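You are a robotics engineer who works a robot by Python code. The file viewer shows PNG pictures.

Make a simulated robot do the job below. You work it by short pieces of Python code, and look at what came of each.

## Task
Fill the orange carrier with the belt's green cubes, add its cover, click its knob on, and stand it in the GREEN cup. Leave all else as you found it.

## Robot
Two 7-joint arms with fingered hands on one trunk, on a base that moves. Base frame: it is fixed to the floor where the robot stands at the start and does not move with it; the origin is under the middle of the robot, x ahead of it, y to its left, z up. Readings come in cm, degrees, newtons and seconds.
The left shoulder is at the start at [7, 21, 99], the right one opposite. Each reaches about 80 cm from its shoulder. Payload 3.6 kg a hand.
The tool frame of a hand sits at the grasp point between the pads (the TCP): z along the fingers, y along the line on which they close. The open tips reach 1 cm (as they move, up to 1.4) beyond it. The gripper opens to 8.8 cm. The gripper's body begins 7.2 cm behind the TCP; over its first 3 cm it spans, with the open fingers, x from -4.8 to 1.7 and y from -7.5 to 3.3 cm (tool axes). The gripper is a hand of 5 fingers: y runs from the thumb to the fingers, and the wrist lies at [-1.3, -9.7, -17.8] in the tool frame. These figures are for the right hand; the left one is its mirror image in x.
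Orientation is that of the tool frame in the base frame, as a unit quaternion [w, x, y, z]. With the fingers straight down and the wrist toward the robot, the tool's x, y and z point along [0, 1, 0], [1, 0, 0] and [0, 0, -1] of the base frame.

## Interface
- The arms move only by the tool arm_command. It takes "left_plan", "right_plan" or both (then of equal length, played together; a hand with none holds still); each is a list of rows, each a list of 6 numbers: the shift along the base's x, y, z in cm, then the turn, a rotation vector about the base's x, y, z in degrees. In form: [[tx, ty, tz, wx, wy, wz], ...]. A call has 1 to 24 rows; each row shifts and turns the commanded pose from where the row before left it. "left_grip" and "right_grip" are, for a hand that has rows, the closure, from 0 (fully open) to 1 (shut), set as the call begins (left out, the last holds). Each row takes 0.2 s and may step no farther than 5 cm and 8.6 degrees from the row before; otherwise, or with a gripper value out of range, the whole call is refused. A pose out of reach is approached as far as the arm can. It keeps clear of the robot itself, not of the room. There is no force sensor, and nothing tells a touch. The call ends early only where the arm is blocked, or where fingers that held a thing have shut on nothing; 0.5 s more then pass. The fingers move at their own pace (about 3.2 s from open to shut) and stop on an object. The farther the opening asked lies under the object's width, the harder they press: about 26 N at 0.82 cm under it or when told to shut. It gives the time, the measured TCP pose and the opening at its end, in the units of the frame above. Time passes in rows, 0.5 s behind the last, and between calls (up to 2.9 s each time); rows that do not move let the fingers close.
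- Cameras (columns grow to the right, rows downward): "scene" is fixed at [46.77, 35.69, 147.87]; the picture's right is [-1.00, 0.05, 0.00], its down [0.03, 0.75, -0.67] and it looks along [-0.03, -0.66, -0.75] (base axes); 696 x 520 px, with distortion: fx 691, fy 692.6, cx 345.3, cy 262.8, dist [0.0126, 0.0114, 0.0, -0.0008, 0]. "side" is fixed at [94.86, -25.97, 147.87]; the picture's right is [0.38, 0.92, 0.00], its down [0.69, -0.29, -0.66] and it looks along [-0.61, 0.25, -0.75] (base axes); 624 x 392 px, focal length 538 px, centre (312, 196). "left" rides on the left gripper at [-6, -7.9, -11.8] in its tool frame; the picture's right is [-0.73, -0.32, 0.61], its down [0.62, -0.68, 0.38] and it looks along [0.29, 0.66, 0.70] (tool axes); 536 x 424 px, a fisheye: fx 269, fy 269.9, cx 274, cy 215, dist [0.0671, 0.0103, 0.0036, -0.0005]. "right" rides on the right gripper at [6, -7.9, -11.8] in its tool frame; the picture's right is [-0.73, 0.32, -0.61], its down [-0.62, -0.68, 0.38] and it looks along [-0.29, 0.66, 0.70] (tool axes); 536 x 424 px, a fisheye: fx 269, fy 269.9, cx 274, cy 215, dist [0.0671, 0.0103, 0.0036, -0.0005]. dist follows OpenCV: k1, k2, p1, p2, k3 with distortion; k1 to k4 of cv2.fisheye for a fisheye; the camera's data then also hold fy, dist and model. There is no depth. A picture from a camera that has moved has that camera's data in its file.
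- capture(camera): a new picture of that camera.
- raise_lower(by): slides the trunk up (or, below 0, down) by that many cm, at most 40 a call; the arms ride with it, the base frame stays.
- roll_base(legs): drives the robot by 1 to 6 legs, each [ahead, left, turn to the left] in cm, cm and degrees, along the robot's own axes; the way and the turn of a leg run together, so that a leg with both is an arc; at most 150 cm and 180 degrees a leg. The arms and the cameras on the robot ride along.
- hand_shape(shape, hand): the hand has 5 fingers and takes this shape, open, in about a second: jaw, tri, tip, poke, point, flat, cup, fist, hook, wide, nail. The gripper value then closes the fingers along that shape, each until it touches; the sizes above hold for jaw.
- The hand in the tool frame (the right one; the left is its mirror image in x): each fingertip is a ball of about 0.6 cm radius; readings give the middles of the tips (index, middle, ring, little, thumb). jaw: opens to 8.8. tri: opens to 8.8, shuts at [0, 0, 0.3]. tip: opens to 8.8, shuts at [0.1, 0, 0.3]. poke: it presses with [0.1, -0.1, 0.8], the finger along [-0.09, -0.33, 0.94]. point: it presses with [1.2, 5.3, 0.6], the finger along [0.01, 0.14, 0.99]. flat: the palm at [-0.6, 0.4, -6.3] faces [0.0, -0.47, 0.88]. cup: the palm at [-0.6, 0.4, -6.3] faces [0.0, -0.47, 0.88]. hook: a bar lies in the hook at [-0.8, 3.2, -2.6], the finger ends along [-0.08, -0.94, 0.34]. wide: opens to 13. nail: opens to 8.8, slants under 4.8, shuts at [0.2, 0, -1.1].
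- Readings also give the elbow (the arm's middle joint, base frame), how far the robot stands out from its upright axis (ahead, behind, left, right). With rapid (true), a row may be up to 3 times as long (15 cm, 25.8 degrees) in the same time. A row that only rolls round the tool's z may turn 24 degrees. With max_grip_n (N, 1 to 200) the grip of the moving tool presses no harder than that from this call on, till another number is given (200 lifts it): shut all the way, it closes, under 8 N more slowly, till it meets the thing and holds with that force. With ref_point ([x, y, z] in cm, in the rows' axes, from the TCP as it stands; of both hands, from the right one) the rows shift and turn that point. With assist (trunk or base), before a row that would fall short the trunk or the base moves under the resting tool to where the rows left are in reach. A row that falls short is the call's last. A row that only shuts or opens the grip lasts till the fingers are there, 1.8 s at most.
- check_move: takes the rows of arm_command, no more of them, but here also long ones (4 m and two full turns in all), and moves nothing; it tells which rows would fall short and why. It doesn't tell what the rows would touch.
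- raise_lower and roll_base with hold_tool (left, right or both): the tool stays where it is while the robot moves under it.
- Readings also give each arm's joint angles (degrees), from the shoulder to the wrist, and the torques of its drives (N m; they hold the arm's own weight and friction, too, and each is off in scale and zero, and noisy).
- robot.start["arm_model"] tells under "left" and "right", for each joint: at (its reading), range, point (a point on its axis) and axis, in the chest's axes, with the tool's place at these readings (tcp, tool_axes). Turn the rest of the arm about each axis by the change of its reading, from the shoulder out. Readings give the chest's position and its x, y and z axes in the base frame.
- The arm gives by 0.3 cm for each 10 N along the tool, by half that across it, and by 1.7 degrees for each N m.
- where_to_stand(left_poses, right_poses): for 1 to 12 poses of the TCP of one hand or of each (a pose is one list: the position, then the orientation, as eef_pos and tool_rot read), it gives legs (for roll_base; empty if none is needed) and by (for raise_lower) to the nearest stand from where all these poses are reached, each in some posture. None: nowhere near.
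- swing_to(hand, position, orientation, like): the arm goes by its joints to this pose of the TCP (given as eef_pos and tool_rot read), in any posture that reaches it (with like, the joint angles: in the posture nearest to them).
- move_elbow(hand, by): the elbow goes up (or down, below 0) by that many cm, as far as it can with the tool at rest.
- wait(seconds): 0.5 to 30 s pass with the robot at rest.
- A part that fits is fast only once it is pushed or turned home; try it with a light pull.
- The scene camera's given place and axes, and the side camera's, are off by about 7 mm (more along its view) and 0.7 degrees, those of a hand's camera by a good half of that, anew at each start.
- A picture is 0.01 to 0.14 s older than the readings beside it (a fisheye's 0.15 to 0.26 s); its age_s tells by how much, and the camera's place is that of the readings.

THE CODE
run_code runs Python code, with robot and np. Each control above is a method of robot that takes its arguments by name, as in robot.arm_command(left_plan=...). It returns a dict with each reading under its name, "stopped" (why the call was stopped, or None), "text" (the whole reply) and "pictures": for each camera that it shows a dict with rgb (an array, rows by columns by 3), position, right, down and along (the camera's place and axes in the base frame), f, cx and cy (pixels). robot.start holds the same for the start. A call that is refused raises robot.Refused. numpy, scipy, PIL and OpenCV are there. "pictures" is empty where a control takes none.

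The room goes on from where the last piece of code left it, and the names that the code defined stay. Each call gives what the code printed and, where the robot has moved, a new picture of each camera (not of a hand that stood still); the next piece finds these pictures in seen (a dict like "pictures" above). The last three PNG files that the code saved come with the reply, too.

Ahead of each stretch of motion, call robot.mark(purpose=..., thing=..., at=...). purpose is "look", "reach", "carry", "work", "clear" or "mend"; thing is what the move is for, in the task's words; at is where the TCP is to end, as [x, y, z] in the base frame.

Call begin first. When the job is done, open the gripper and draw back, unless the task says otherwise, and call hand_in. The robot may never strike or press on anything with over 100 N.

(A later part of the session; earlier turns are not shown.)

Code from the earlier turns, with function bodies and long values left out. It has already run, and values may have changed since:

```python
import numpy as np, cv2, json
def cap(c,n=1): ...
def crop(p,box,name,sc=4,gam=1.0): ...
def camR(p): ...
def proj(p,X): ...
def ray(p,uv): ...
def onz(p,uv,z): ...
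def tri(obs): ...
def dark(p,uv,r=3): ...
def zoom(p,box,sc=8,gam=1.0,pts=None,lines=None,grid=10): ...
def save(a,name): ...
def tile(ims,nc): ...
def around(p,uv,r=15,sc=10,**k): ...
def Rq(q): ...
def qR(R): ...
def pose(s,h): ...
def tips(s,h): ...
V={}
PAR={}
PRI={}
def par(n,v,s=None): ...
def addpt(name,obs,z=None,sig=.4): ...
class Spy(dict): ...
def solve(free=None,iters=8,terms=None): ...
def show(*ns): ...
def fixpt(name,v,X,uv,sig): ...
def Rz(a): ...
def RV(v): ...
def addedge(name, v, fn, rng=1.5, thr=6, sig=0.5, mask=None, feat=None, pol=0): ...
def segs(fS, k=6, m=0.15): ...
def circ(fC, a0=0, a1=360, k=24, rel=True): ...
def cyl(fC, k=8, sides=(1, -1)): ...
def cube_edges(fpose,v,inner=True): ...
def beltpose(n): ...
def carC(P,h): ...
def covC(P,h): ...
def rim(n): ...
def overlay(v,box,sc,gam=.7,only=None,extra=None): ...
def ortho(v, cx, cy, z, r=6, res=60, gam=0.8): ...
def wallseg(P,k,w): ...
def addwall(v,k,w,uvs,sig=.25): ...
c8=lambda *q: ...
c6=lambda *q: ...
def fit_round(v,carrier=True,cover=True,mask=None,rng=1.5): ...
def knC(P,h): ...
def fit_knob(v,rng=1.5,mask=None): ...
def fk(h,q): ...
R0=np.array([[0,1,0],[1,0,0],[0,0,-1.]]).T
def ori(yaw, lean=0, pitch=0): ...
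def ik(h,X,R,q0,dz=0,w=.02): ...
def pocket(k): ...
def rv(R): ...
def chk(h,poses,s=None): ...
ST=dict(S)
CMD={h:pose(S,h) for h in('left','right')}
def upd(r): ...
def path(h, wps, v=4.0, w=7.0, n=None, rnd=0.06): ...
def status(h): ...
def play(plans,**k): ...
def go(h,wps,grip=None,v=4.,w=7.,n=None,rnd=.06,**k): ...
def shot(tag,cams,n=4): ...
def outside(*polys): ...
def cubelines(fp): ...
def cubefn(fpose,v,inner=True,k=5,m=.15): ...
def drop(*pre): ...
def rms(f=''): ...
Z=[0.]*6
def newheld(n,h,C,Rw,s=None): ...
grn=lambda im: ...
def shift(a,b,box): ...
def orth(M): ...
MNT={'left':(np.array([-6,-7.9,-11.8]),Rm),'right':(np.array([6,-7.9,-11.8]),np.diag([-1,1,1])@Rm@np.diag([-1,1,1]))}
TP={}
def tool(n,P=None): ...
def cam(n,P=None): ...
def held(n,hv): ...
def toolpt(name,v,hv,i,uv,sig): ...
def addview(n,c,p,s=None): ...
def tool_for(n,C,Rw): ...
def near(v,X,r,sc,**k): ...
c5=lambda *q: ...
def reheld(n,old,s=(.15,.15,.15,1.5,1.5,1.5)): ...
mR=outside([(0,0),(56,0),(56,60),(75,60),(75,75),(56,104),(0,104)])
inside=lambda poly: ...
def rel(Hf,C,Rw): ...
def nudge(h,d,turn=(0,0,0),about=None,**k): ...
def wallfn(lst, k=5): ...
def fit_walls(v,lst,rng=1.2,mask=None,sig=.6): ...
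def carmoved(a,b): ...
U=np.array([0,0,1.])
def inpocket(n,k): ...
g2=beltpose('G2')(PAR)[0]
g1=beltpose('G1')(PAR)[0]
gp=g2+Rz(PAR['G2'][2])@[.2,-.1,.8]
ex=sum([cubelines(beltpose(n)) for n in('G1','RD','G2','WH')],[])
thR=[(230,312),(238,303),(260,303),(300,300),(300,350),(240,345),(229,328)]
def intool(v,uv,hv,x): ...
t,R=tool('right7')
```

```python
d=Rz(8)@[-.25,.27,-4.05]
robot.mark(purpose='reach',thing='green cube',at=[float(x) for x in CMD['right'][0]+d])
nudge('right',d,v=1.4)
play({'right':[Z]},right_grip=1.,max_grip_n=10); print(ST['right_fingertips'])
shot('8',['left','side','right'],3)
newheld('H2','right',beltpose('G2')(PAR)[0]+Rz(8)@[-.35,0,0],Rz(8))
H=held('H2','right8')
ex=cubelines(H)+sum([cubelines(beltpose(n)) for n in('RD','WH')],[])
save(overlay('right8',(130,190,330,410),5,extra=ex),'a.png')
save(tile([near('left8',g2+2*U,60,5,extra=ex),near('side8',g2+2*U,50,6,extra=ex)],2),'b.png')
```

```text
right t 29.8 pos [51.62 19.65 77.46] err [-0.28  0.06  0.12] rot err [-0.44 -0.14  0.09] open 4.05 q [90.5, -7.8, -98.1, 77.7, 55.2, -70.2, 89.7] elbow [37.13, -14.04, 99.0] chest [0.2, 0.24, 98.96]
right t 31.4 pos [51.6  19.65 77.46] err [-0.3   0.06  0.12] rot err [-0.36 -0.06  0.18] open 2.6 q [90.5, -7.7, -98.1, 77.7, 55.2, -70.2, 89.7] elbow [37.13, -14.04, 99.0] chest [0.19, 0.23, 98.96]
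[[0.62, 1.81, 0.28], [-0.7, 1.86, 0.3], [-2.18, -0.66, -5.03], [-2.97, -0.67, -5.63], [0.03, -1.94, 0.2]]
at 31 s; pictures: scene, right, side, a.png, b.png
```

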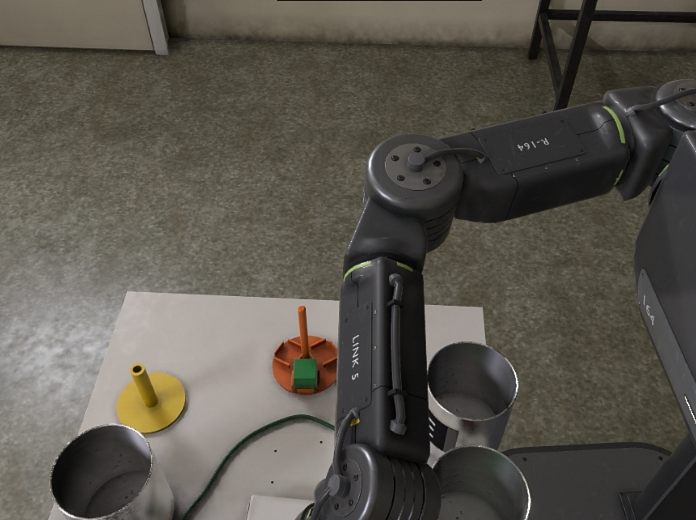

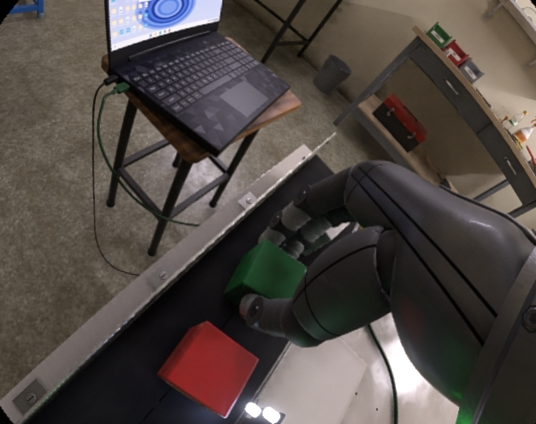

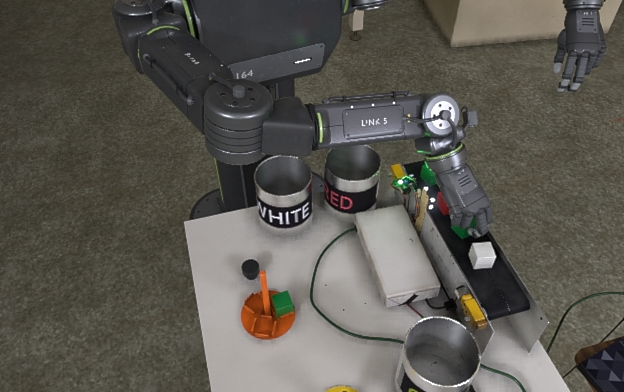

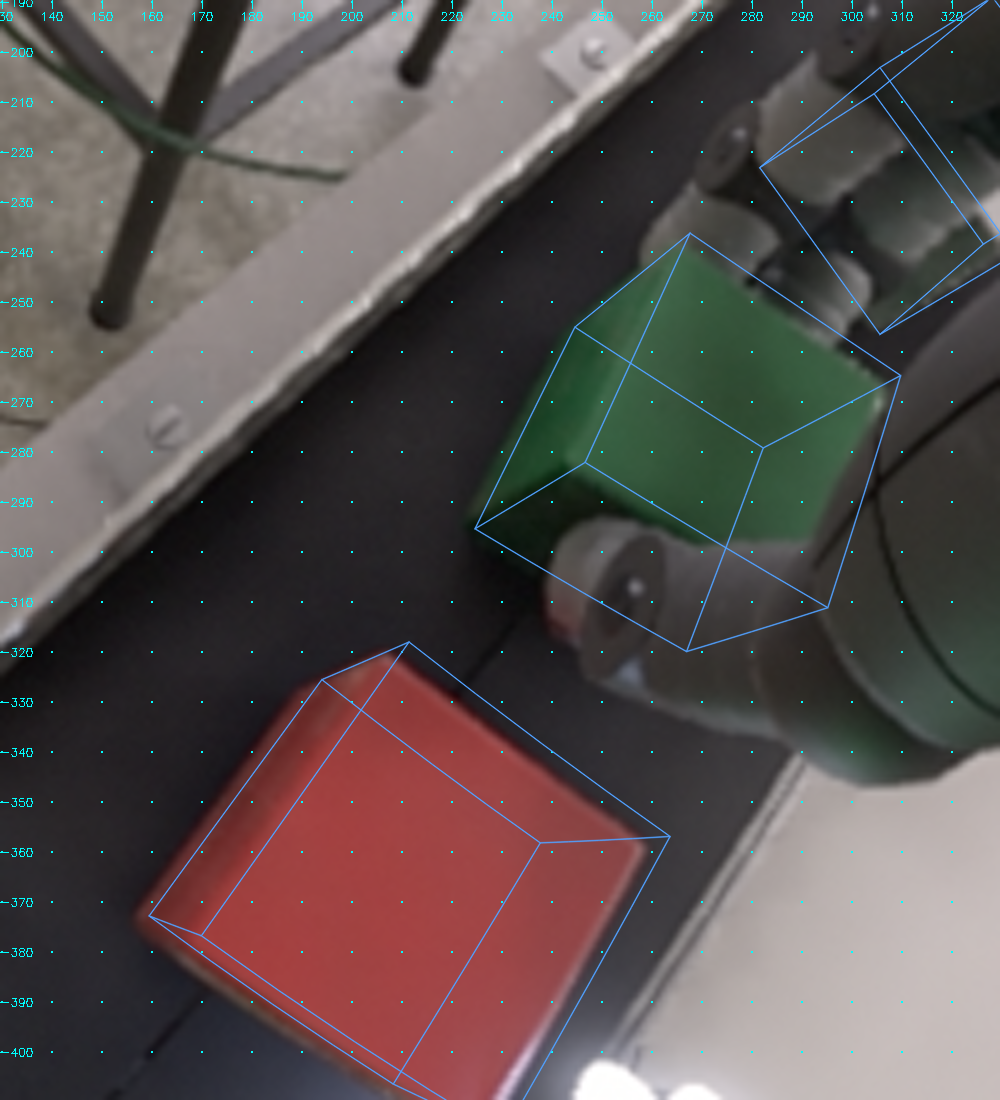

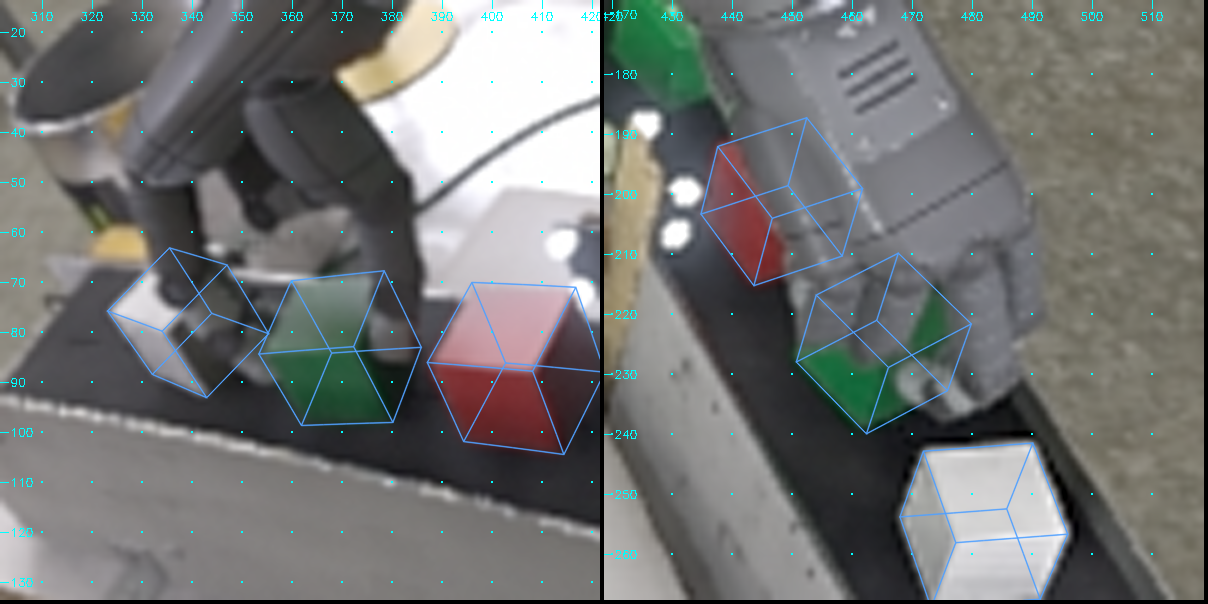

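```python
fingR=[(236,300),(245,290),(262,290),(270,295),(290,294),(303,270),(310,255),(340,255),(340,350),(240,330)]
for it in range(3):
    addedge('RD','right8',cubefn(beltpose('RD'),'right8',inner=False),5.5 if it==0 else 1.5,thr=5)
    for n in('G1','RD'): addedge(n,'left8',cubefn(beltpose(n),'left8',k=4,m=.2),2 if it==0 else 1.2)
    solve(free=['v_right8','v_left8'])
    addedge('H2','right8',cubefn(H,'right8',k=7,m=.1),3.5 if it==0 else 1.5,mask=outside(fingR),thr=4)
    addedge('H2','left8',cubefn(H,'left8',k=4),2,mask=lambda e:e[0]<374,thr=5)
    solve(free=['H2','v_right8','v_left8'])
show('H2','v_right8'); rms('8'); print(rv(H(PAR)[1]))
save(tile([near('right8',H(PAR)[0],55,5),near('left8',H(PAR)[0],27,10)],2),'c.png')
RP1=Rz(PAR['car'][2]+120+90)
t,R=tool_for('H2',pocket(1),RP1); print(t,rv(R@R0.T))
c0=CMD['right'][0]; rad=Rz(PAR['car'][2]+120)[:,0]
W=[(c0+[0,0,7.5],CMD['right'][1]),(t+[-2.2,3,16],R),(t+rad*1.6+[0,0,8],R),(t+[0,0,1.6],R)]
print(chk('right',W,ST))
```

```text
v_right8 [-0.01 -0.    0.01  0.17 -0.12 -0.02] +- [0.07 0.07 0.07 0.01 0.01 0.03]
H2 [-0.26 -0.19  0.75 -0.44 -0.84 -1.92] +- [0.02 0.04 0.05 0.26 0.63 0.29]
{'RD@right8': 0.5, 'G1@left8': 0.4, 'RD@left8': 0.5, 'H2@right8': 0.8, 'H2@left8': 1.0}
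[-0.39 -0.87  6.08]
[ 46.8  -17.18  68.75] [  7.75  -3.54 -60.64]
every row is in reach
right fingertips at the last pose, as now bent (base frame): [[48.5, -18.5, 70.0], [47.3, -19.2, 69.8], [44.2, -18.2, 75.0], [43.4, -18.6, 75.3], [46.1, -15.6, 70.0]]
at 31 s; pictures: scene, side, c.png
```

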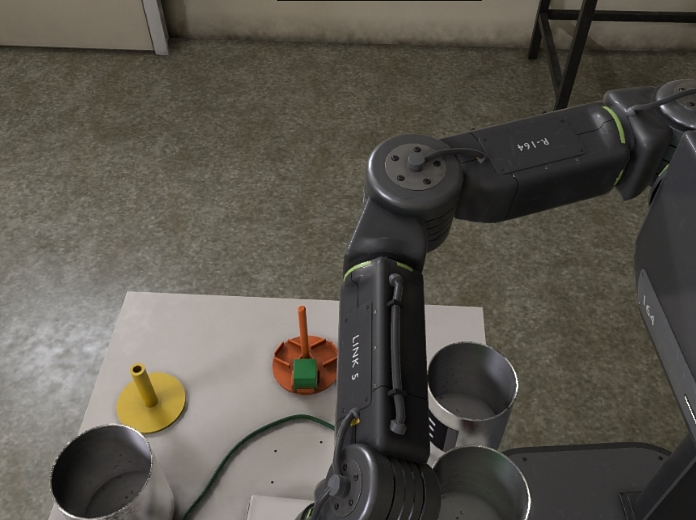

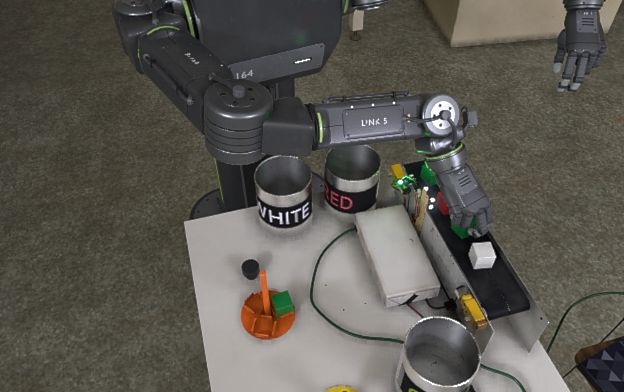

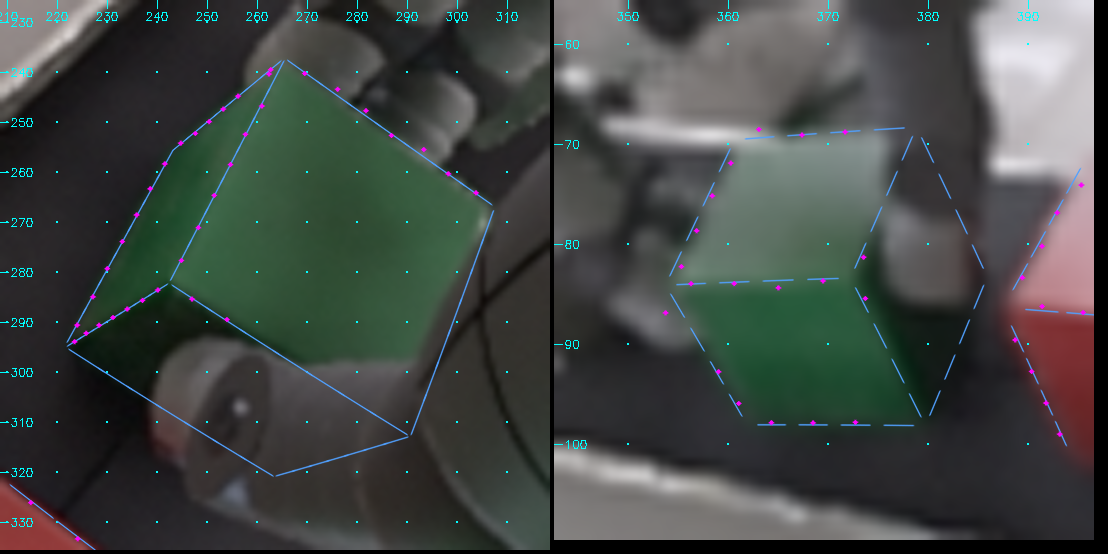

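```python
VS=np.array([.08,.08,.08,.08,.08,.08])
for k in PAR:
    if k.startswith('v_'): PRI[k]=(np.zeros(6),VS)
def addview(n,c,p,s=None):
    V[n]=dict(p); V[n]['cam']=c; V[n]['R0']=camR(p); V[n]['p0']=np.array(p['position'],float); V[n]['s']=s
    if c in MNT: TP[n]=pose(s,c); V[n]['cmd']=CMD[c]; par('v_'+n,np.zeros(6),VS)
robot.mark(purpose='carry',thing='green cube',at=[float(x) for x in t])
print(len(path('right',W,3.4,7.5)))
r=go('right',W,v=3.4,w=7.5,rnd=.035)
shot('9',['side','scene','right'])
WL=lambda:[np.array(wallseg(PAR,k,w)) for k in range(3) for w in 'iopm']
ex=cubelines(held('H2','right9'))+WL(); X=carC(PAR,2)
save(near('right9',X,100,5,extra=ex),'a.png')
save(tile([near('scene9',X,45,6,extra=ex),near('side9',X,38,7,extra=ex)],2),'b.png')
```

```text
19
right t 35.8 pos [ 46.68 -17.44  70.26] err [-0.12 -0.26 -0.09] rot err [-0.15  0.24  0.01] open 2.51 q [116.4, 20.1, -144.0, 120.0, 67.6, -71.0, 164.6] elbow [34.44, -30.16, 109.65] chest [0.16, 0.07, 98.85]
at 36 s; pictures: scene, right, side, a.png, b.png
```

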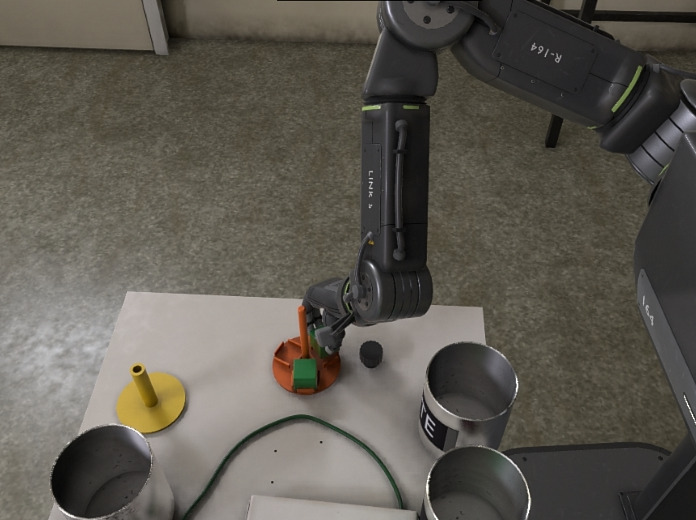

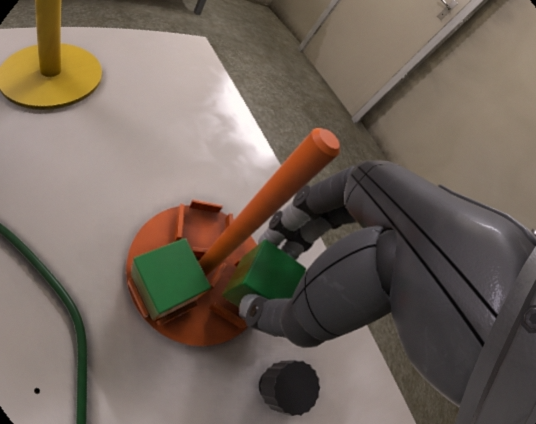

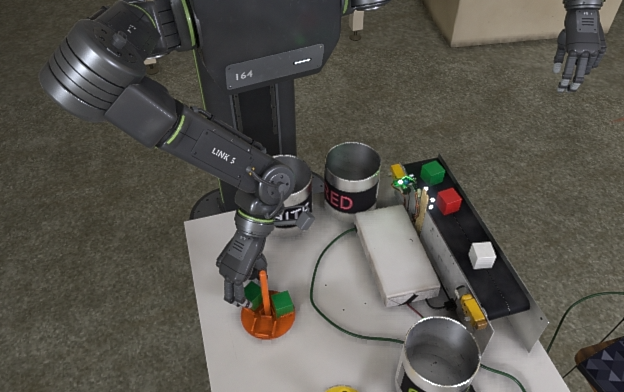

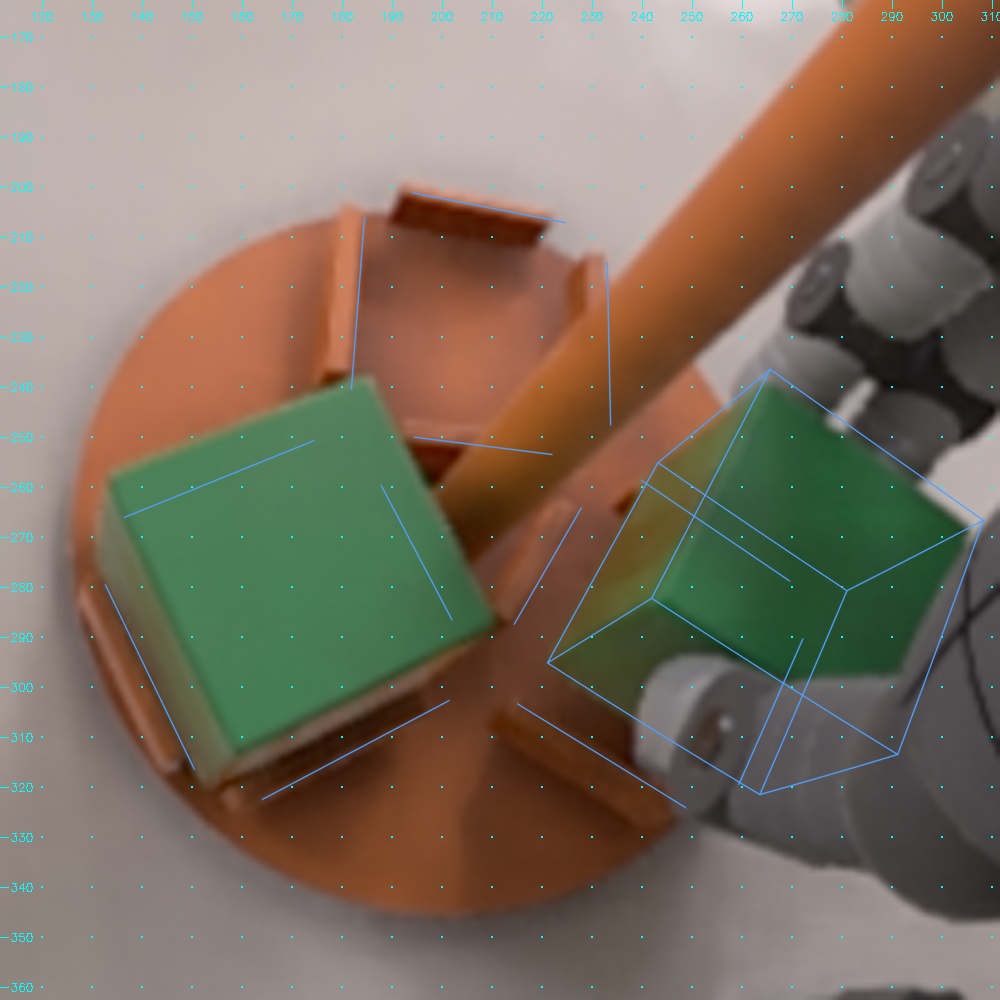

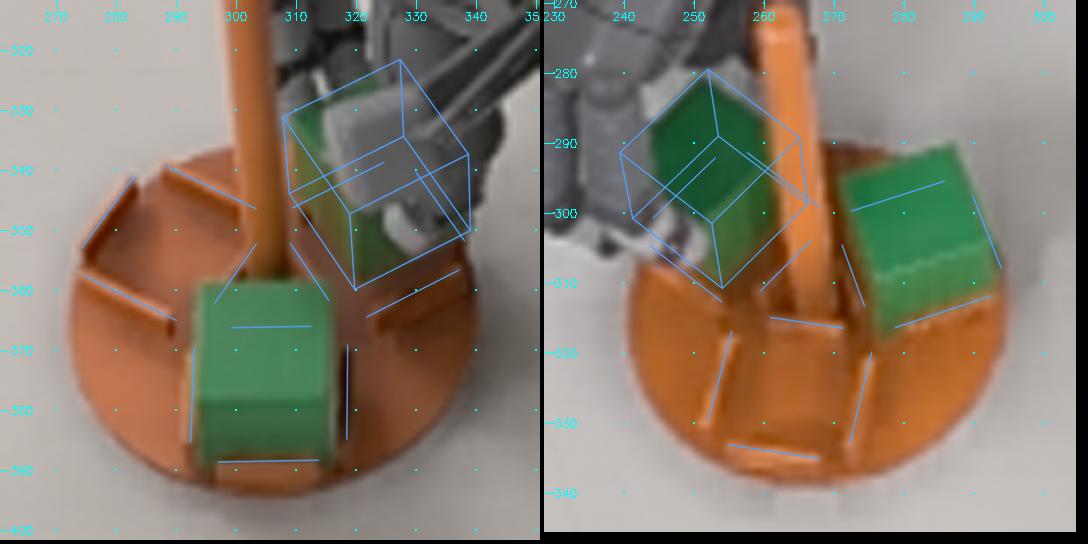

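```python
def fitcar_hand(v,mask,rng,cubes=(),walls=()):
    addedge('carF',v,circ(lambda P:(carC(P,P['card'][1]),P['card'][0]),70,290,30),rng,mask=mask)
    addedge('carN',v,circ(lambda P:(carC(P,P['carb'][0]),P['card'][0]),-50,50,12),rng,mask=mask)
    addedge('carP',v,cyl(lambda P:(carC(P,6.5),carC(P,12),P['card'][2])),rng*1.8)
    if rng<=2:
        for n,k in cubes: addedge(n,v,cubefn(inpocket(n,k),v,inner=False),1.5,sig=.7)
        if walls: fit_walls(v,walls)
v='right9'
m9=outside([(176,190),(400,190),(400,345),(240,345),(230,320),(176,220)],[(115,274),(135,274),(160,320),(145,330)])
addpt('d1',{v:dark(V[v],(37,390),5)},sig=.4)
reheld('H2b','H2'); H=held('H2b',v)
for it in range(4):
    fitcar_hand(v,m9,4.5 if it==0 else 1.8,[('P0',0)],[(2,'p'),(2,'o'),(0,'o')])
    addedge('covF',v,circ(lambda P:(covC(P,P['covd'][1]),P['covd'][0]),0,360,24),2.5)
    solve(free=['v_'+v])
    addedge('H2b',v,cubefn(H,v,k=7,m=.1),1.5,mask=outside(fingR),thr=4)
    addedge('H2b','scene9',cubefn(H,'scene9',k=5,inner=False),1.3,mask=inside([(307.5,326),(314,326),(314,340),(325,354),(328,362),(307.5,362)]),feat=grn,thr=4)
    addedge('H2b','side9',cubefn(H,'side9',k=5,inner=False),1.3,mask=inside([(245,277),(259,277),(260,314),(252,314),(252,300),(245,290)]),feat=grn,thr=4)
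    solve(free=['H2b','v_'+v])
solve(iters=4)
show('cam_r','v_right','z','a','H2','car','w'); rms('9')
rel(H,pocket(1),RP1); rel(held('H2',v),pocket(1),RP1)
X=H(PAR)[0]
save(near(v,carC(PAR,2),100,5),'a.png')
save(tile([near('scene9',X,27,10),near('side9',X,27,10)],2),'b.png')
```

```text
cam_right [-0.27 -0.5  -0.32  0.13 -0.32  0.81] +- [0.07 0.06 0.06 0.05 0.05 0.06]
v_right0 [ 0.    0.01 -0.02  0.01  0.01  0.09] +- [0.06 0.06 0.05 0.04 0.04 0.05]
zt [66.08] +- [0.06]
wa [56.96 20.37 77.91] +- [0.15 0.19 0.23]
a [3.] +- [0.01]
zb [75.11] +- [0.05]
car [ 48.96 -15.83  87.97] +- [0.04 0.04 0.1 ]
card [ 4.63  0.39  0.49 12.69] +- [0.01 0.03 0.   0.05]
wall [2.67 1.71 1.24 1.21] +- [0.01 0.   0.02 0.29]
carb [0.03] +- [0.03]
v_right3 [-0.06 -0.   -0.01  0.04 -0.01 -0.05] +- [0.07 0.06 0.06 0.04 0.05 0.06]
v_right4 [-0.05  0.02 -0.05  0.02 -0.01 -0.05] +- [0.07 0.06 0.06 0.04 0.05 0.06]
wt [0.28] +- [0.01]
v_right5 [0. 0. 0. 0. 0. 0.] +- None
v_right6 [-0.03  0.04  0.07 -0.07 -0.01 -0.06] +- [0.07 0.06 0.06 0.04 0.05 0.06]
v_right7 [ 0.   -0.    0.   -0.06  0.14  0.  ] +- [0.08 0.08 0.07 0.04 0.04 0.05]
v_right8 [-0.01 -0.   -0.01  0.11 -0.06 -0.05] +- [0.08 0.08 0.08 0.04 0.04 0.05]
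H2 [-0.32 -0.18  0.68 -0.32 -0.78 -1.91] +- [0.05 0.06 0.08 0.27 0.63 0.29]
v_right9 [ 0.05 -0.14  0.02 -0.07 -0.04  0.06] +- [0.07 0.06 0.06 0.05 0.05 0.04]
H2b [-0.37 -0.1   0.93  0.11  1.31 -2.32] +- [0.05 0.05 0.07 0.3  0.48 0.3 ]
{'d1@right9': 0.3, 'carF@right9': 0.3, 'carN@right9': 0.6, 'carP@right9': 0.9, 'covF@right9': 0.3, 'H2b@right9': 0.9, 'H2b@scene9': 0.4, 'H2b@side9': 1.1, 'P0@right9': 0.9, 'walls@right9': 0.5}
offset [-0.25 -0.42  1.38] turn [ 2.04  0.66 -0.36]
offset [-0.27 -0.34  1.63] turn [0.01 0.02 0.05]
at 36 s; pictures: a.png, b.png
```

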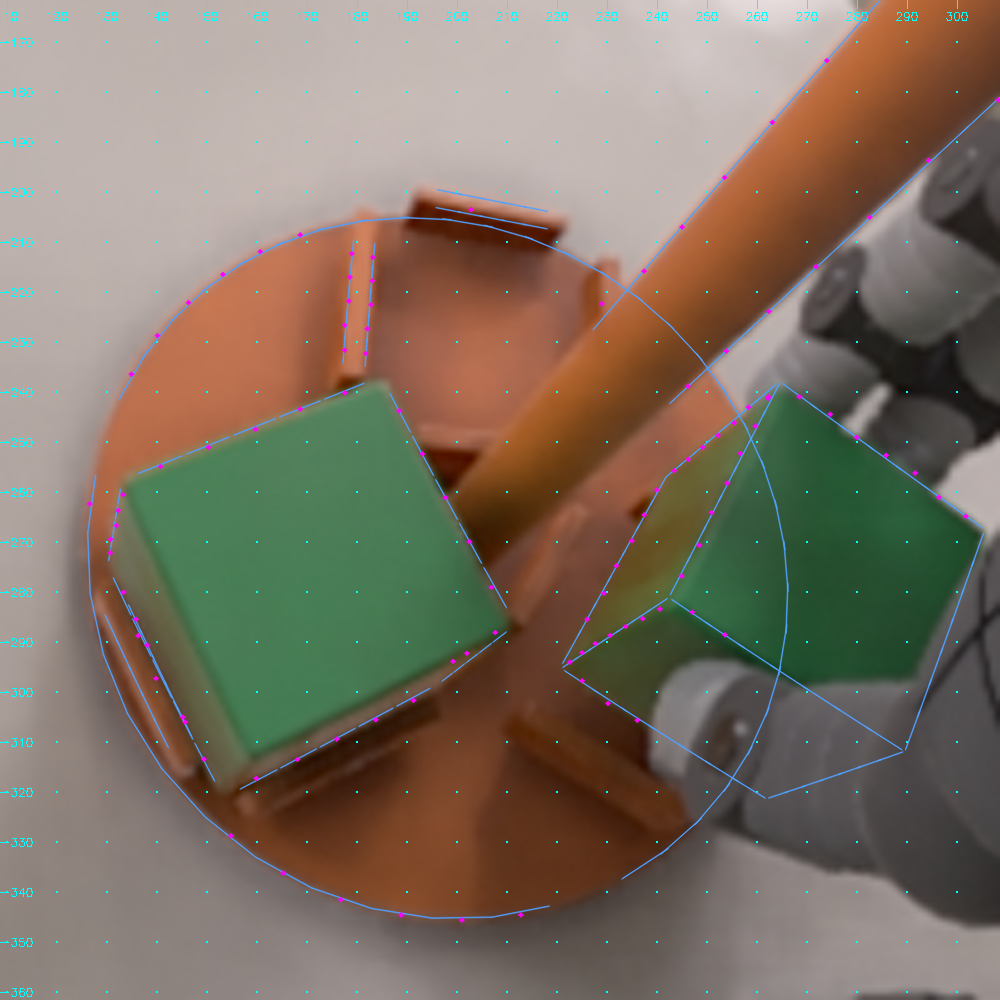

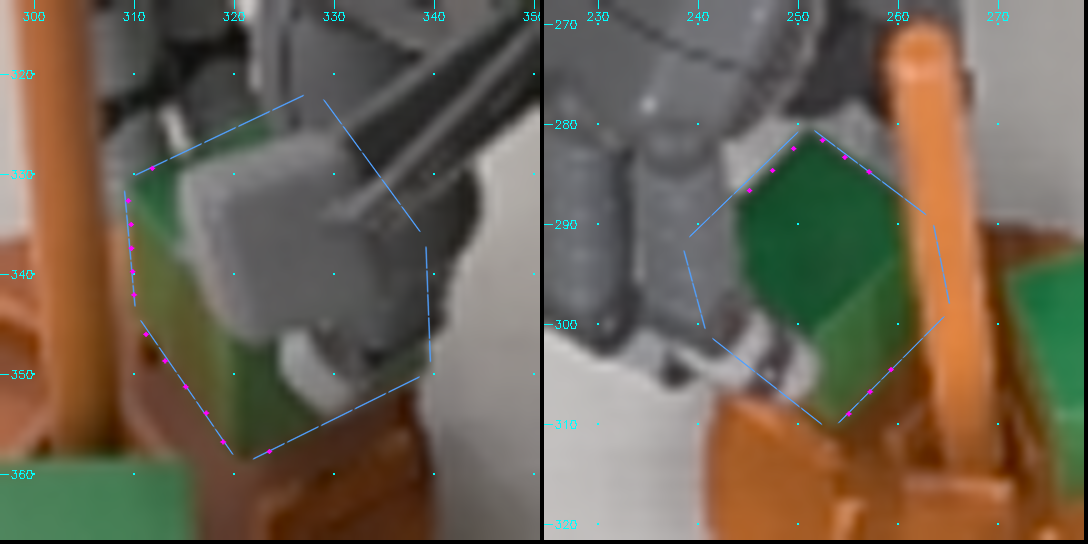

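```python
nudge('right',[.26,.39,-.45],(-1.0,-.3,.2),about=X,n=3)
shot('10',['side','scene','right']); v='right10'
reheld('H2c','H2b',(.05,.05,.05,.7,.7,.7)); PAR['H2c'][:]=PRI['H2c'][0][:]=(PAR['H2']+PAR['H2b'])/2; H=held('H2c',v)
m10=outside([(178,185),(400,185),(400,345),(240,345),(230,320),(178,220)],[(115,272),(139,272),(165,320),(148,333)])
addpt('d1',{v:dark(V[v],proj(cam(v),PAR['d1'])[0],6)},sig=.4)
for it in range(4):
    fitcar_hand(v,m10,4.5 if it==0 else 1.8,[('P0',0)],[(2,'p'),(2,'o'),(0,'o')])
    addedge('covF',v,circ(lambda P:(covC(P,P['covd'][1]),P['covd'][0]),0,360,24),2.5)
    solve(free=['v_'+v])
    addedge('H2c',v,cubefn(H,v,k=7,m=.1),1.5,mask=outside(fingR),thr=4)
    addedge('H2c','scene10',cubefn(H,'scene10',k=5,inner=False),1.3,mask=inside([(306,330),(312,330),(312,344),(323,358),(327,366),(316,366),(306,350)]),feat=grn,thr=4)
    addedge('H2c','side10',cubefn(H,'side10',k=5,inner=False),1.3,mask=inside([(248,279),(259,279),(261,316),(255,316),(255,302),(248,292)]),feat=grn,thr=4)
    solve(free=['H2c','v_'+v])
show('v_'+v,'H2'); rms('10')
rel(H,pocket(1),RP1); X=H(PAR)[0]
save(near(v,carC(PAR,2),100,5),'a.png')
save(tile([near('scene10',X,27,10),near('side10',X,27,10)],2),'b.png')
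```

```text
right t 36.8 pos [ 47.03 -16.9   70.01] err [-0.02 -0.13  0.11] rot err [-0.19  0.38 -0.15] open 2.51 q [115.3, 18.5, -143.6, 118.5, 68.0, -71.8, 164.8] elbow [35.18, -29.11, 109.69] chest [0.16, 0.07, 98.85]
H2 [-0.32 -0.18  0.68 -0.32 -0.78 -1.91] +- [0.05 0.06 0.08 0.27 0.63 0.29]
H2b [-0.37 -0.1   0.93  0.11  1.31 -2.32] +- [0.05 0.05 0.07 0.3  0.48 0.3 ]
v_right10 [ 0.06 -0.27 -0.05 -0.08 -0.18  0.01] +- [0.07 0.04 0.04 0.01 0.01 0.02]
H2c [-0.32 -0.15  0.84  0.84  0.99 -2.07] +- [0.02 0.02 0.03 0.32 0.44 0.33]
{'d1@right10': 1.1, 'carF@right10': 0.5, 'carN@right10': 0.5, 'carP@right10': 1.4, 'covF@right10': 0.4, 'H2c@right10': 1.2, 'H2c@scene10': 1.4, 'H2c@side10': 1.4, 'P0@right10': 1.0, 'walls@right10': 0.8}
offset [0.11 0.04 1.16] turn [ 1.09 -0.41 -0.13]
at 37 s; pictures: scene, right, side, a.png, b.png
```

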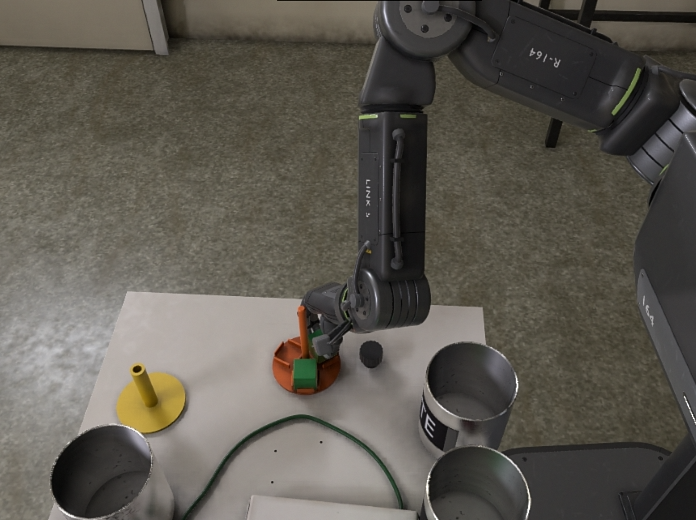

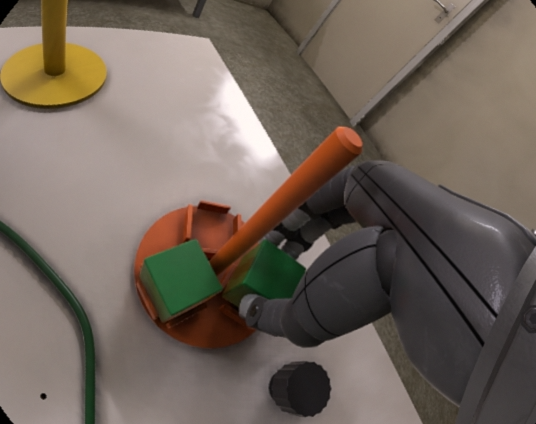

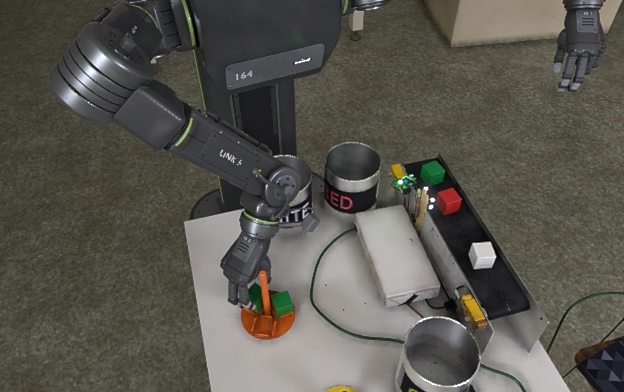

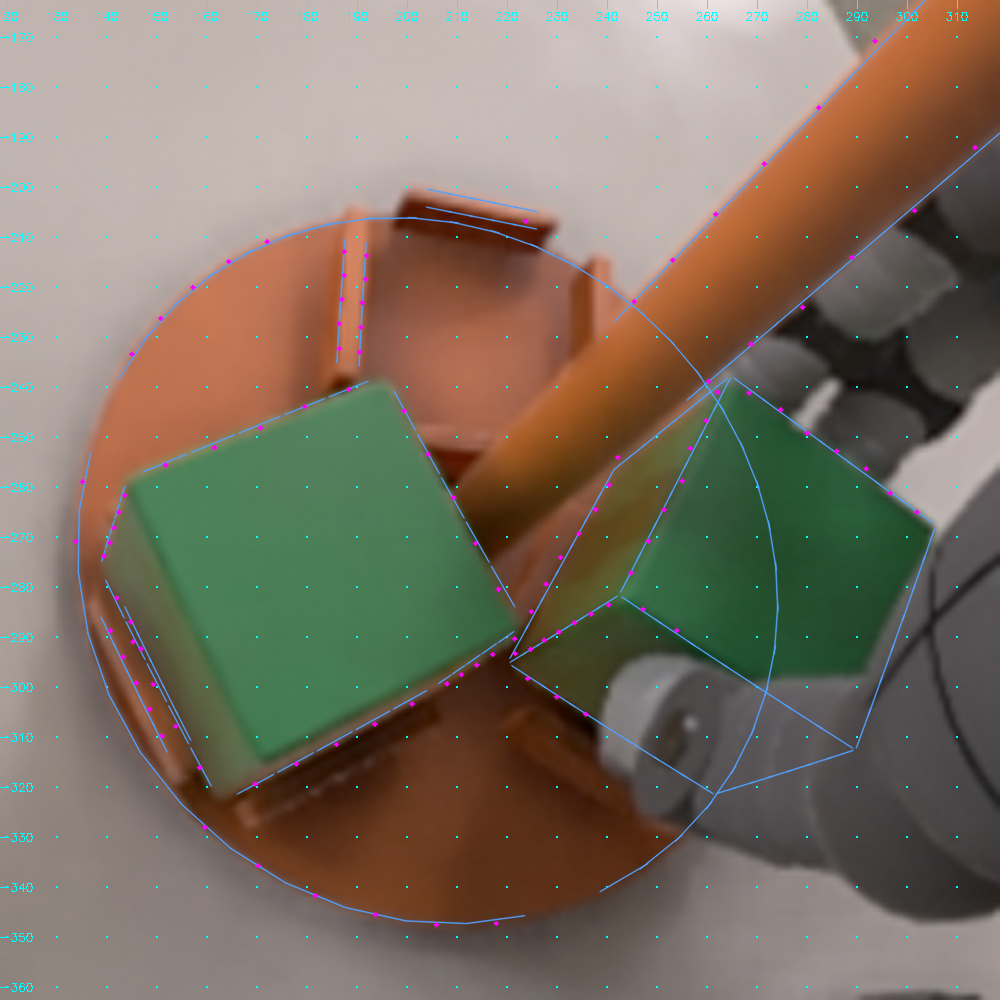

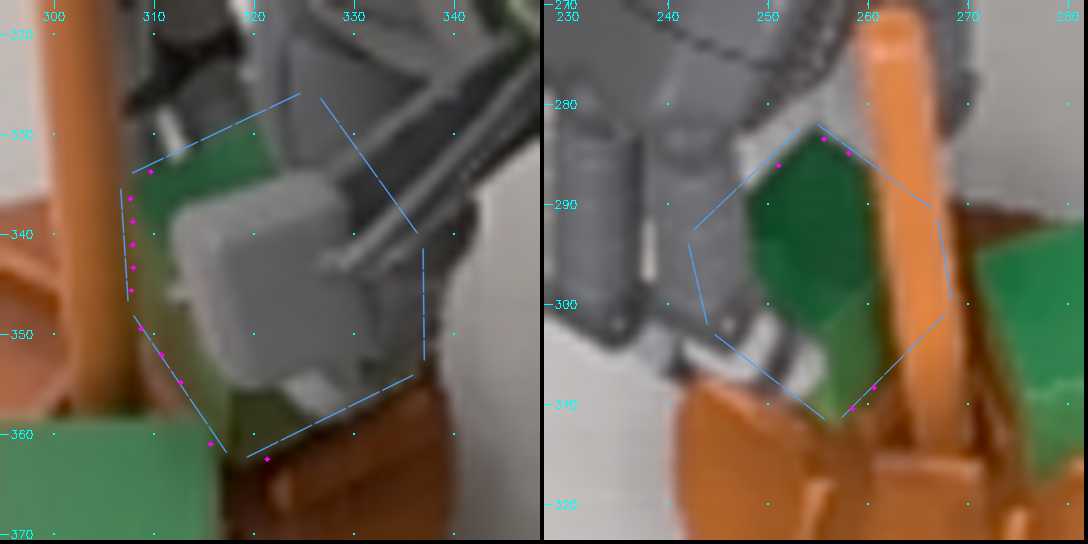

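```python
for vv in('right9','right10'): PRI['v_'+vv]=(np.zeros(6),np.array([.15,.15,.15,.15,.15,.15]))
PRI['H2c']=(PAR['H2b'].copy(),np.array([.15,.15,.15,1,1,1]))
for it in range(3):
    for vv,mm in(('right9',m9),('right10',m10)):
        fitcar_hand(vv,mm,1.8,[('P0',0)],[(2,'p'),(2,'o'),(0,'o')])
        addedge('knT',vv,circ(lambda P:(knC(P,P['knobd'][1]),P['knobd'][0]),100,260,30),2,sig=1.)
        addedge('knB',vv,circ(lambda P:(knC(P,0),P['knobd'][3]),-35,35,7),2)
    addedge('H2c',v,cubefn(H,v,k=7,m=.1),1.5,mask=outside(fingR),thr=4)
    addedge('H2c','scene10',cubefn(H,'scene10',k=5,inner=False),1.5,mask=inside([(306,330),(312,330),(312,344),(323,358),(327,366),(316,366),(306,350)]),feat=grn,thr=4)
    addedge('H2c','side10',cubefn(H,'side10',k=5,inner=False),1.5,mask=inside([(248,279),(259,279),(261,316),(255,316),(255,302),(248,292)]),feat=grn,thr=4)
    solve(iters=2)
show('cam_r','v_right9','v_'+v,'H2','a','kn','P0'); rms('10')
rel(H,pocket(1),RP1); rel(held('H2b','right9'),pocket(1),RP1)
save(tile([near('scene10',X,27,10),near('side10',X,27,10),near(v,knC(PAR,2),45,6,gam=.5),near(v,X,54,5)],2),'b.png')
```

```text
cam_right [-0.29 -0.51 -0.32  0.13 -0.33  0.83] +- [0.07 0.06 0.06 0.05 0.05 0.05]
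a [3.] +- [0.01]
knob [ 40.17 -15.91] +- [0.04 0.04]
knobd [1.54 2.76 1.8  1.09] +- [0.01 0.04 0.5  0.02]
P0 [-0.03 -0.02 -0.03  0.05 -0.56  0.14] +- [0.01 0.01 0.03 0.38 0.42 0.4 ]
H2 [-0.31 -0.16  0.7  -0.33 -0.77 -1.92] +- [0.05 0.06 0.08 0.27 0.63 0.29]
v_right9 [ 0.06 -0.13  0.05 -0.08 -0.03  0.07] +- [0.11 0.07 0.06 0.05 0.05 0.05]
H2b [-0.37 -0.09  0.94  0.11  1.34 -2.34] +- [0.05 0.05 0.07 0.3  0.48 0.3 ]
v_right10 [ 0.17 -0.34 -0.01 -0.08 -0.19 -0.03] +- [0.12 0.07 0.06 0.05 0.05 0.05]
H2c [-0.3  -0.13  0.89  1.42  1.54 -1.43] +- [0.05 0.05 0.07 0.34 0.44 0.35]
{'d1@right10': 0.3, 'carF@right10': 0.3, 'carN@right10': 0.5, 'carP@right10': 1.1, 'covF@right10': 0.3, 'H2c@right10': 1.2, 'H2c@scene10': 1.8, 'H2c@side10': 1.5, 'P0@right10': 0.6, 'walls@right10': 0.8, 'knT@right10': 0.4, 'knB@right10': 0.1}
offset [0.14 0.02 1.09] turn [ 1.96 -0.73  0.54]
offset [-0.25 -0.42  1.38] turn [ 2.08  0.69 -0.35]
at 37 s; pictures: b.png
```

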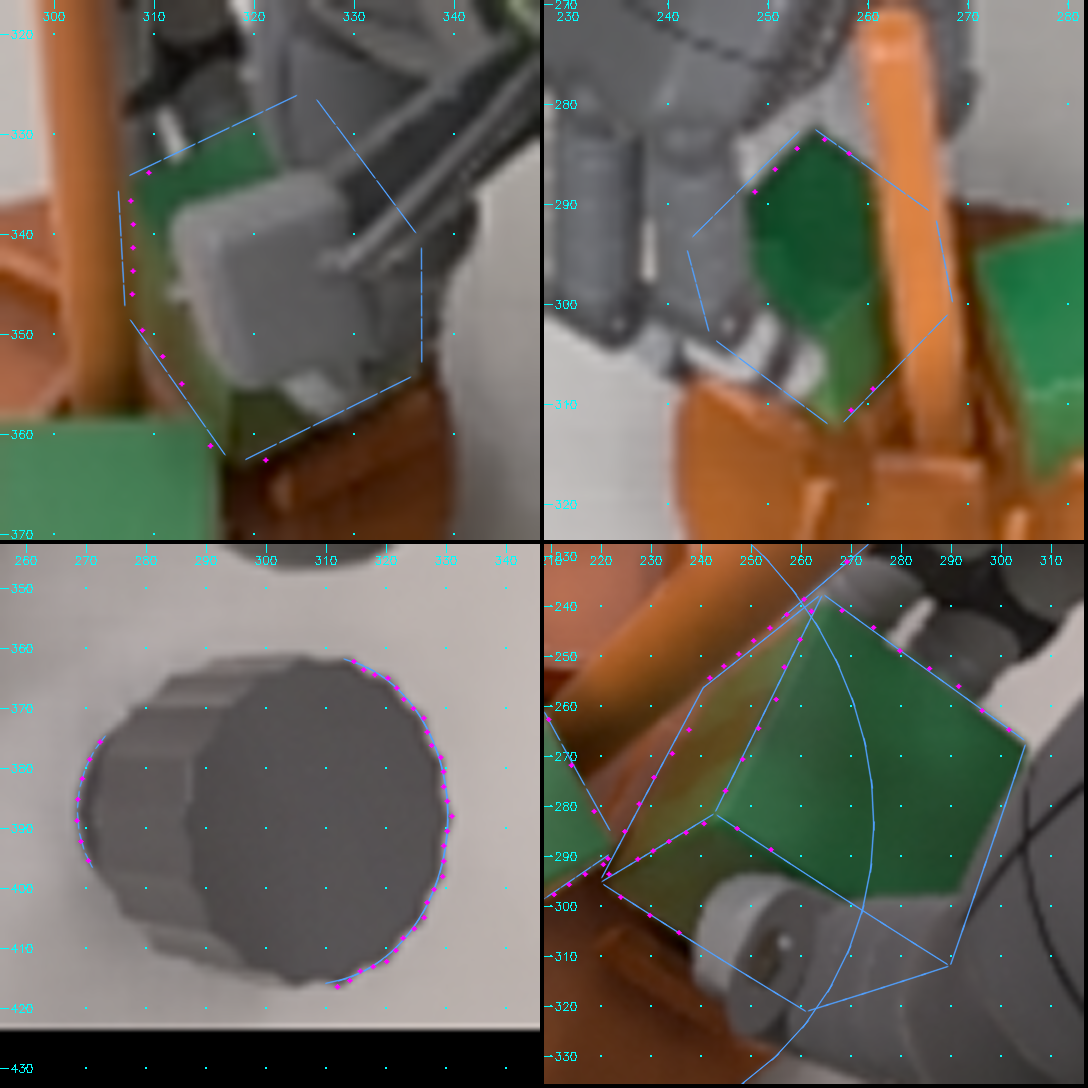

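```python
drop('H2c'); H=held('H2b','right10'); o,_=rel(H,pocket(1),RP1)
print(shift(V['right9']['rgb'],V['right10']['rgb'],(262,243,310,300)))
assert np.abs(o[:2]).max()<.12
nudge('right',[-o[0]*.7,-o[1]*.7,-o[2]+.03],n=4)
shot('11',['side','scene','right'],3); v='right11'
H=held('H2b',v); rel(H,pocket(1),RP1); X=H(PAR)[0]
print(shift(V['right10']['rgb'],V[v]['rgb'],(270,246,310,300)),shift(V['scene10']['rgb'],V['scene11']['rgb'],(268,360,315,398)))
ex=cubelines(H)
save(tile([near('scene11',X,27,10,extra=ex),near('side11',X,27,10,extra=ex),near(v,X,54,5,extra=ex)],2),'b.png')
```

```text
offset [ 0.11 -0.05  1.03] turn [ 1.15  0.32 -0.37]
(array([ 0.04, -0.04], dtype=float32), 0.999)
right t 38.2 pos [ 46.8  -16.89  68.96] err [-0.18 -0.15  0.06] rot err [-0.19  0.38 -0.15] open 2.53 q [113.6, 18.0, -143.8, 117.9, 66.8, -71.9, 166.0] elbow [35.13, -28.77, 108.7] chest [0.16, 0.06, 98.85]
offset [-0.05  0.15  0.01] turn [ 0.98  0.66 -0.36]
(array([ 0.08, -0.24], dtype=float32), 0.996) (array([0.25, 0.72], dtype=float32), 0.996)
at 38 s; pictures: scene, right, side, b.png
```

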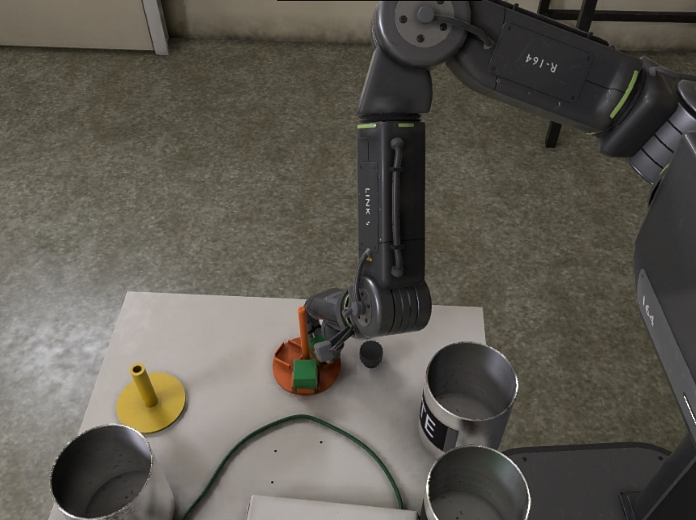

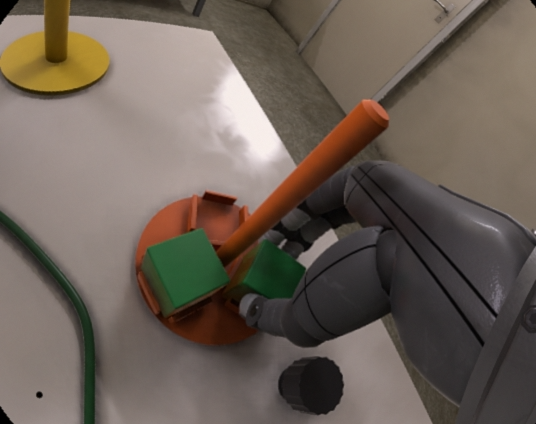

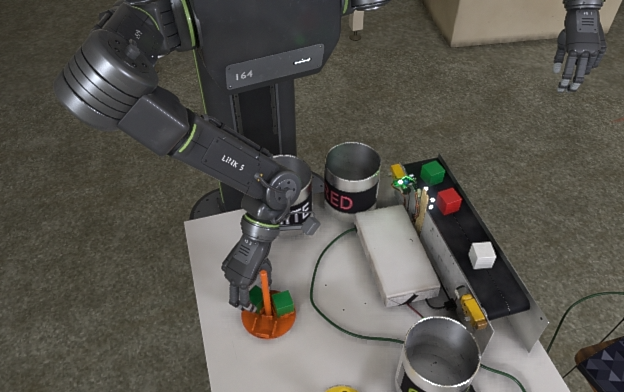

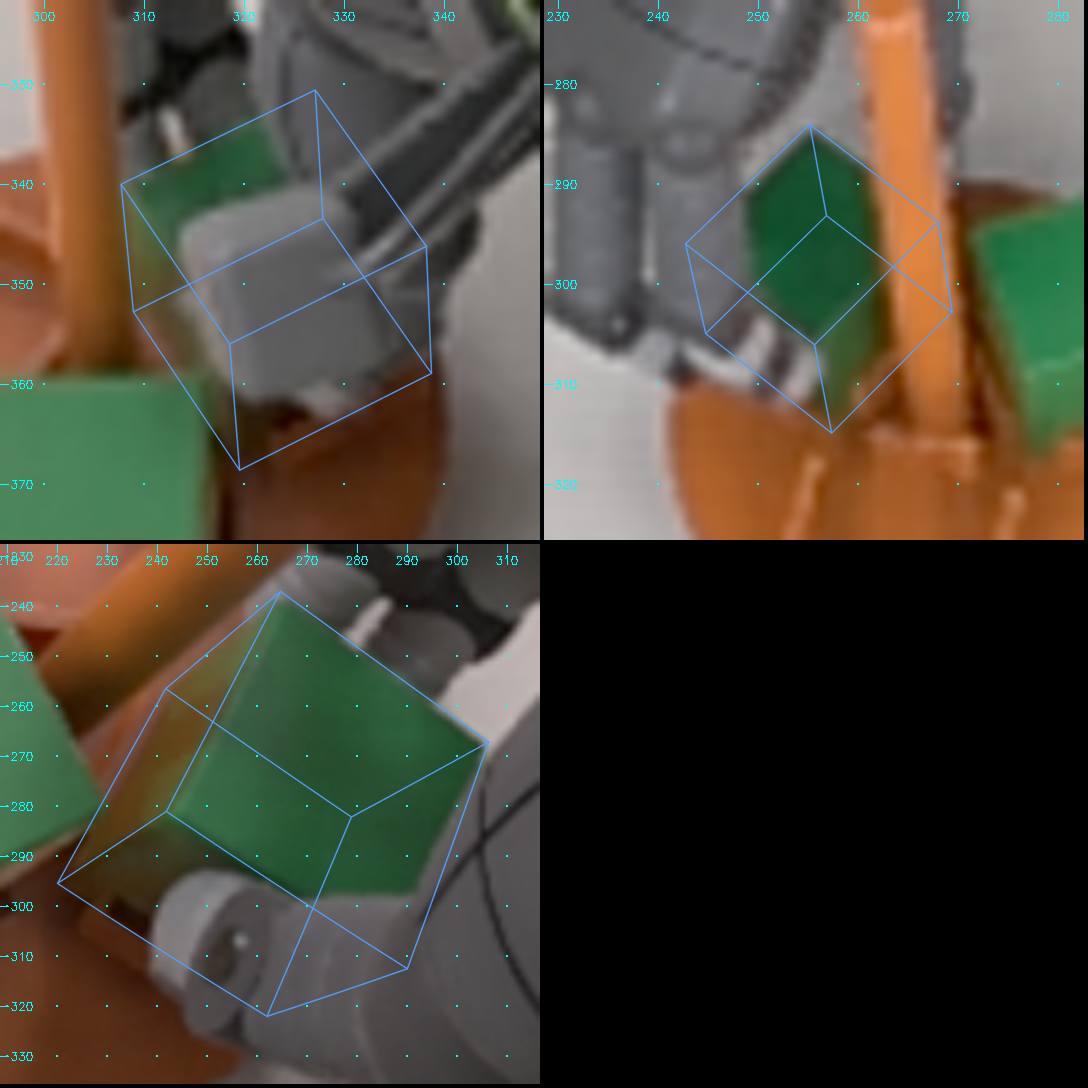

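```python
g1=beltpose('G1')(PAR)[0]; R=ori(PAR['G1'][2]+1,-8); gp=g1+Rz(3)@[.25,.1,.72]
c0=CMD['right'][0]
W=[(c0+rad*1.2+[0,0,7],CMD['right'][1]),(c0+[-2.8,2,15],ori(-50,-8)),(gp+[.5,-4,8],R),(gp+[0,0,4],R)]
txt=chk('right',W+[(gp,R)],ST); print(txt)
assert txt.startswith('every')
robot.mark(purpose='clear',thing='green cube',at=[float(x) for x in W[1][0]])
play({'right':[Z]},right_grip=.51)
robot.mark(purpose='reach',thing='green cube',at=[float(x) for x in gp])
go('right',W,v=3.6,rnd=.035)
shot('12',['left','side','scene','right'],3)
ex=sum([cubelines(beltpose(n)) for n in('G1','RD')],[])
save(overlay('right12',(130,190,350,400),4,extra=ex),'a.png')
save(tile([near('left12',g1+2*U,60,5),near('side12',g1+2*U,50,6),near('side12',carC(PAR,2),40,7),near('scene12',carC(PAR,2),40,7)],2),'b.png')
```

```text
every row is in reach
right fingertips at the last pose, as now bent (base frame): [[41.0, 21.6, 77.1], [41.1, 20.2, 76.9], [38.9, 17.9, 82.4], [39.0, 16.8, 82.7], [37.3, 20.6, 77.1]]
right t 39.8 pos [ 46.79 -16.89  68.96] err [-0.19 -0.15  0.06] rot err [-0.19  0.38 -0.15] open 4.26 q [113.6, 18.0, -143.8, 117.9, 66.8, -71.9, 165.9] elbow [35.17, -28.93, 108.76] chest [0.16, 0.07, 98.85]
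right t 43.8 pos [38.9  20.33 81.44] err [-0.28 -0.33  0.11] rot err [-0.29 -0.06  0.02] open 4.28 q [107.7, -12.7, -102.5, 99.3, 66.5, -77.5, 116.7] elbow [35.33, -11.44, 107.52] chest [0.12, 0.3, 99.15]
at 44 s; pictures: scene, right, side, a.png, b.png
```

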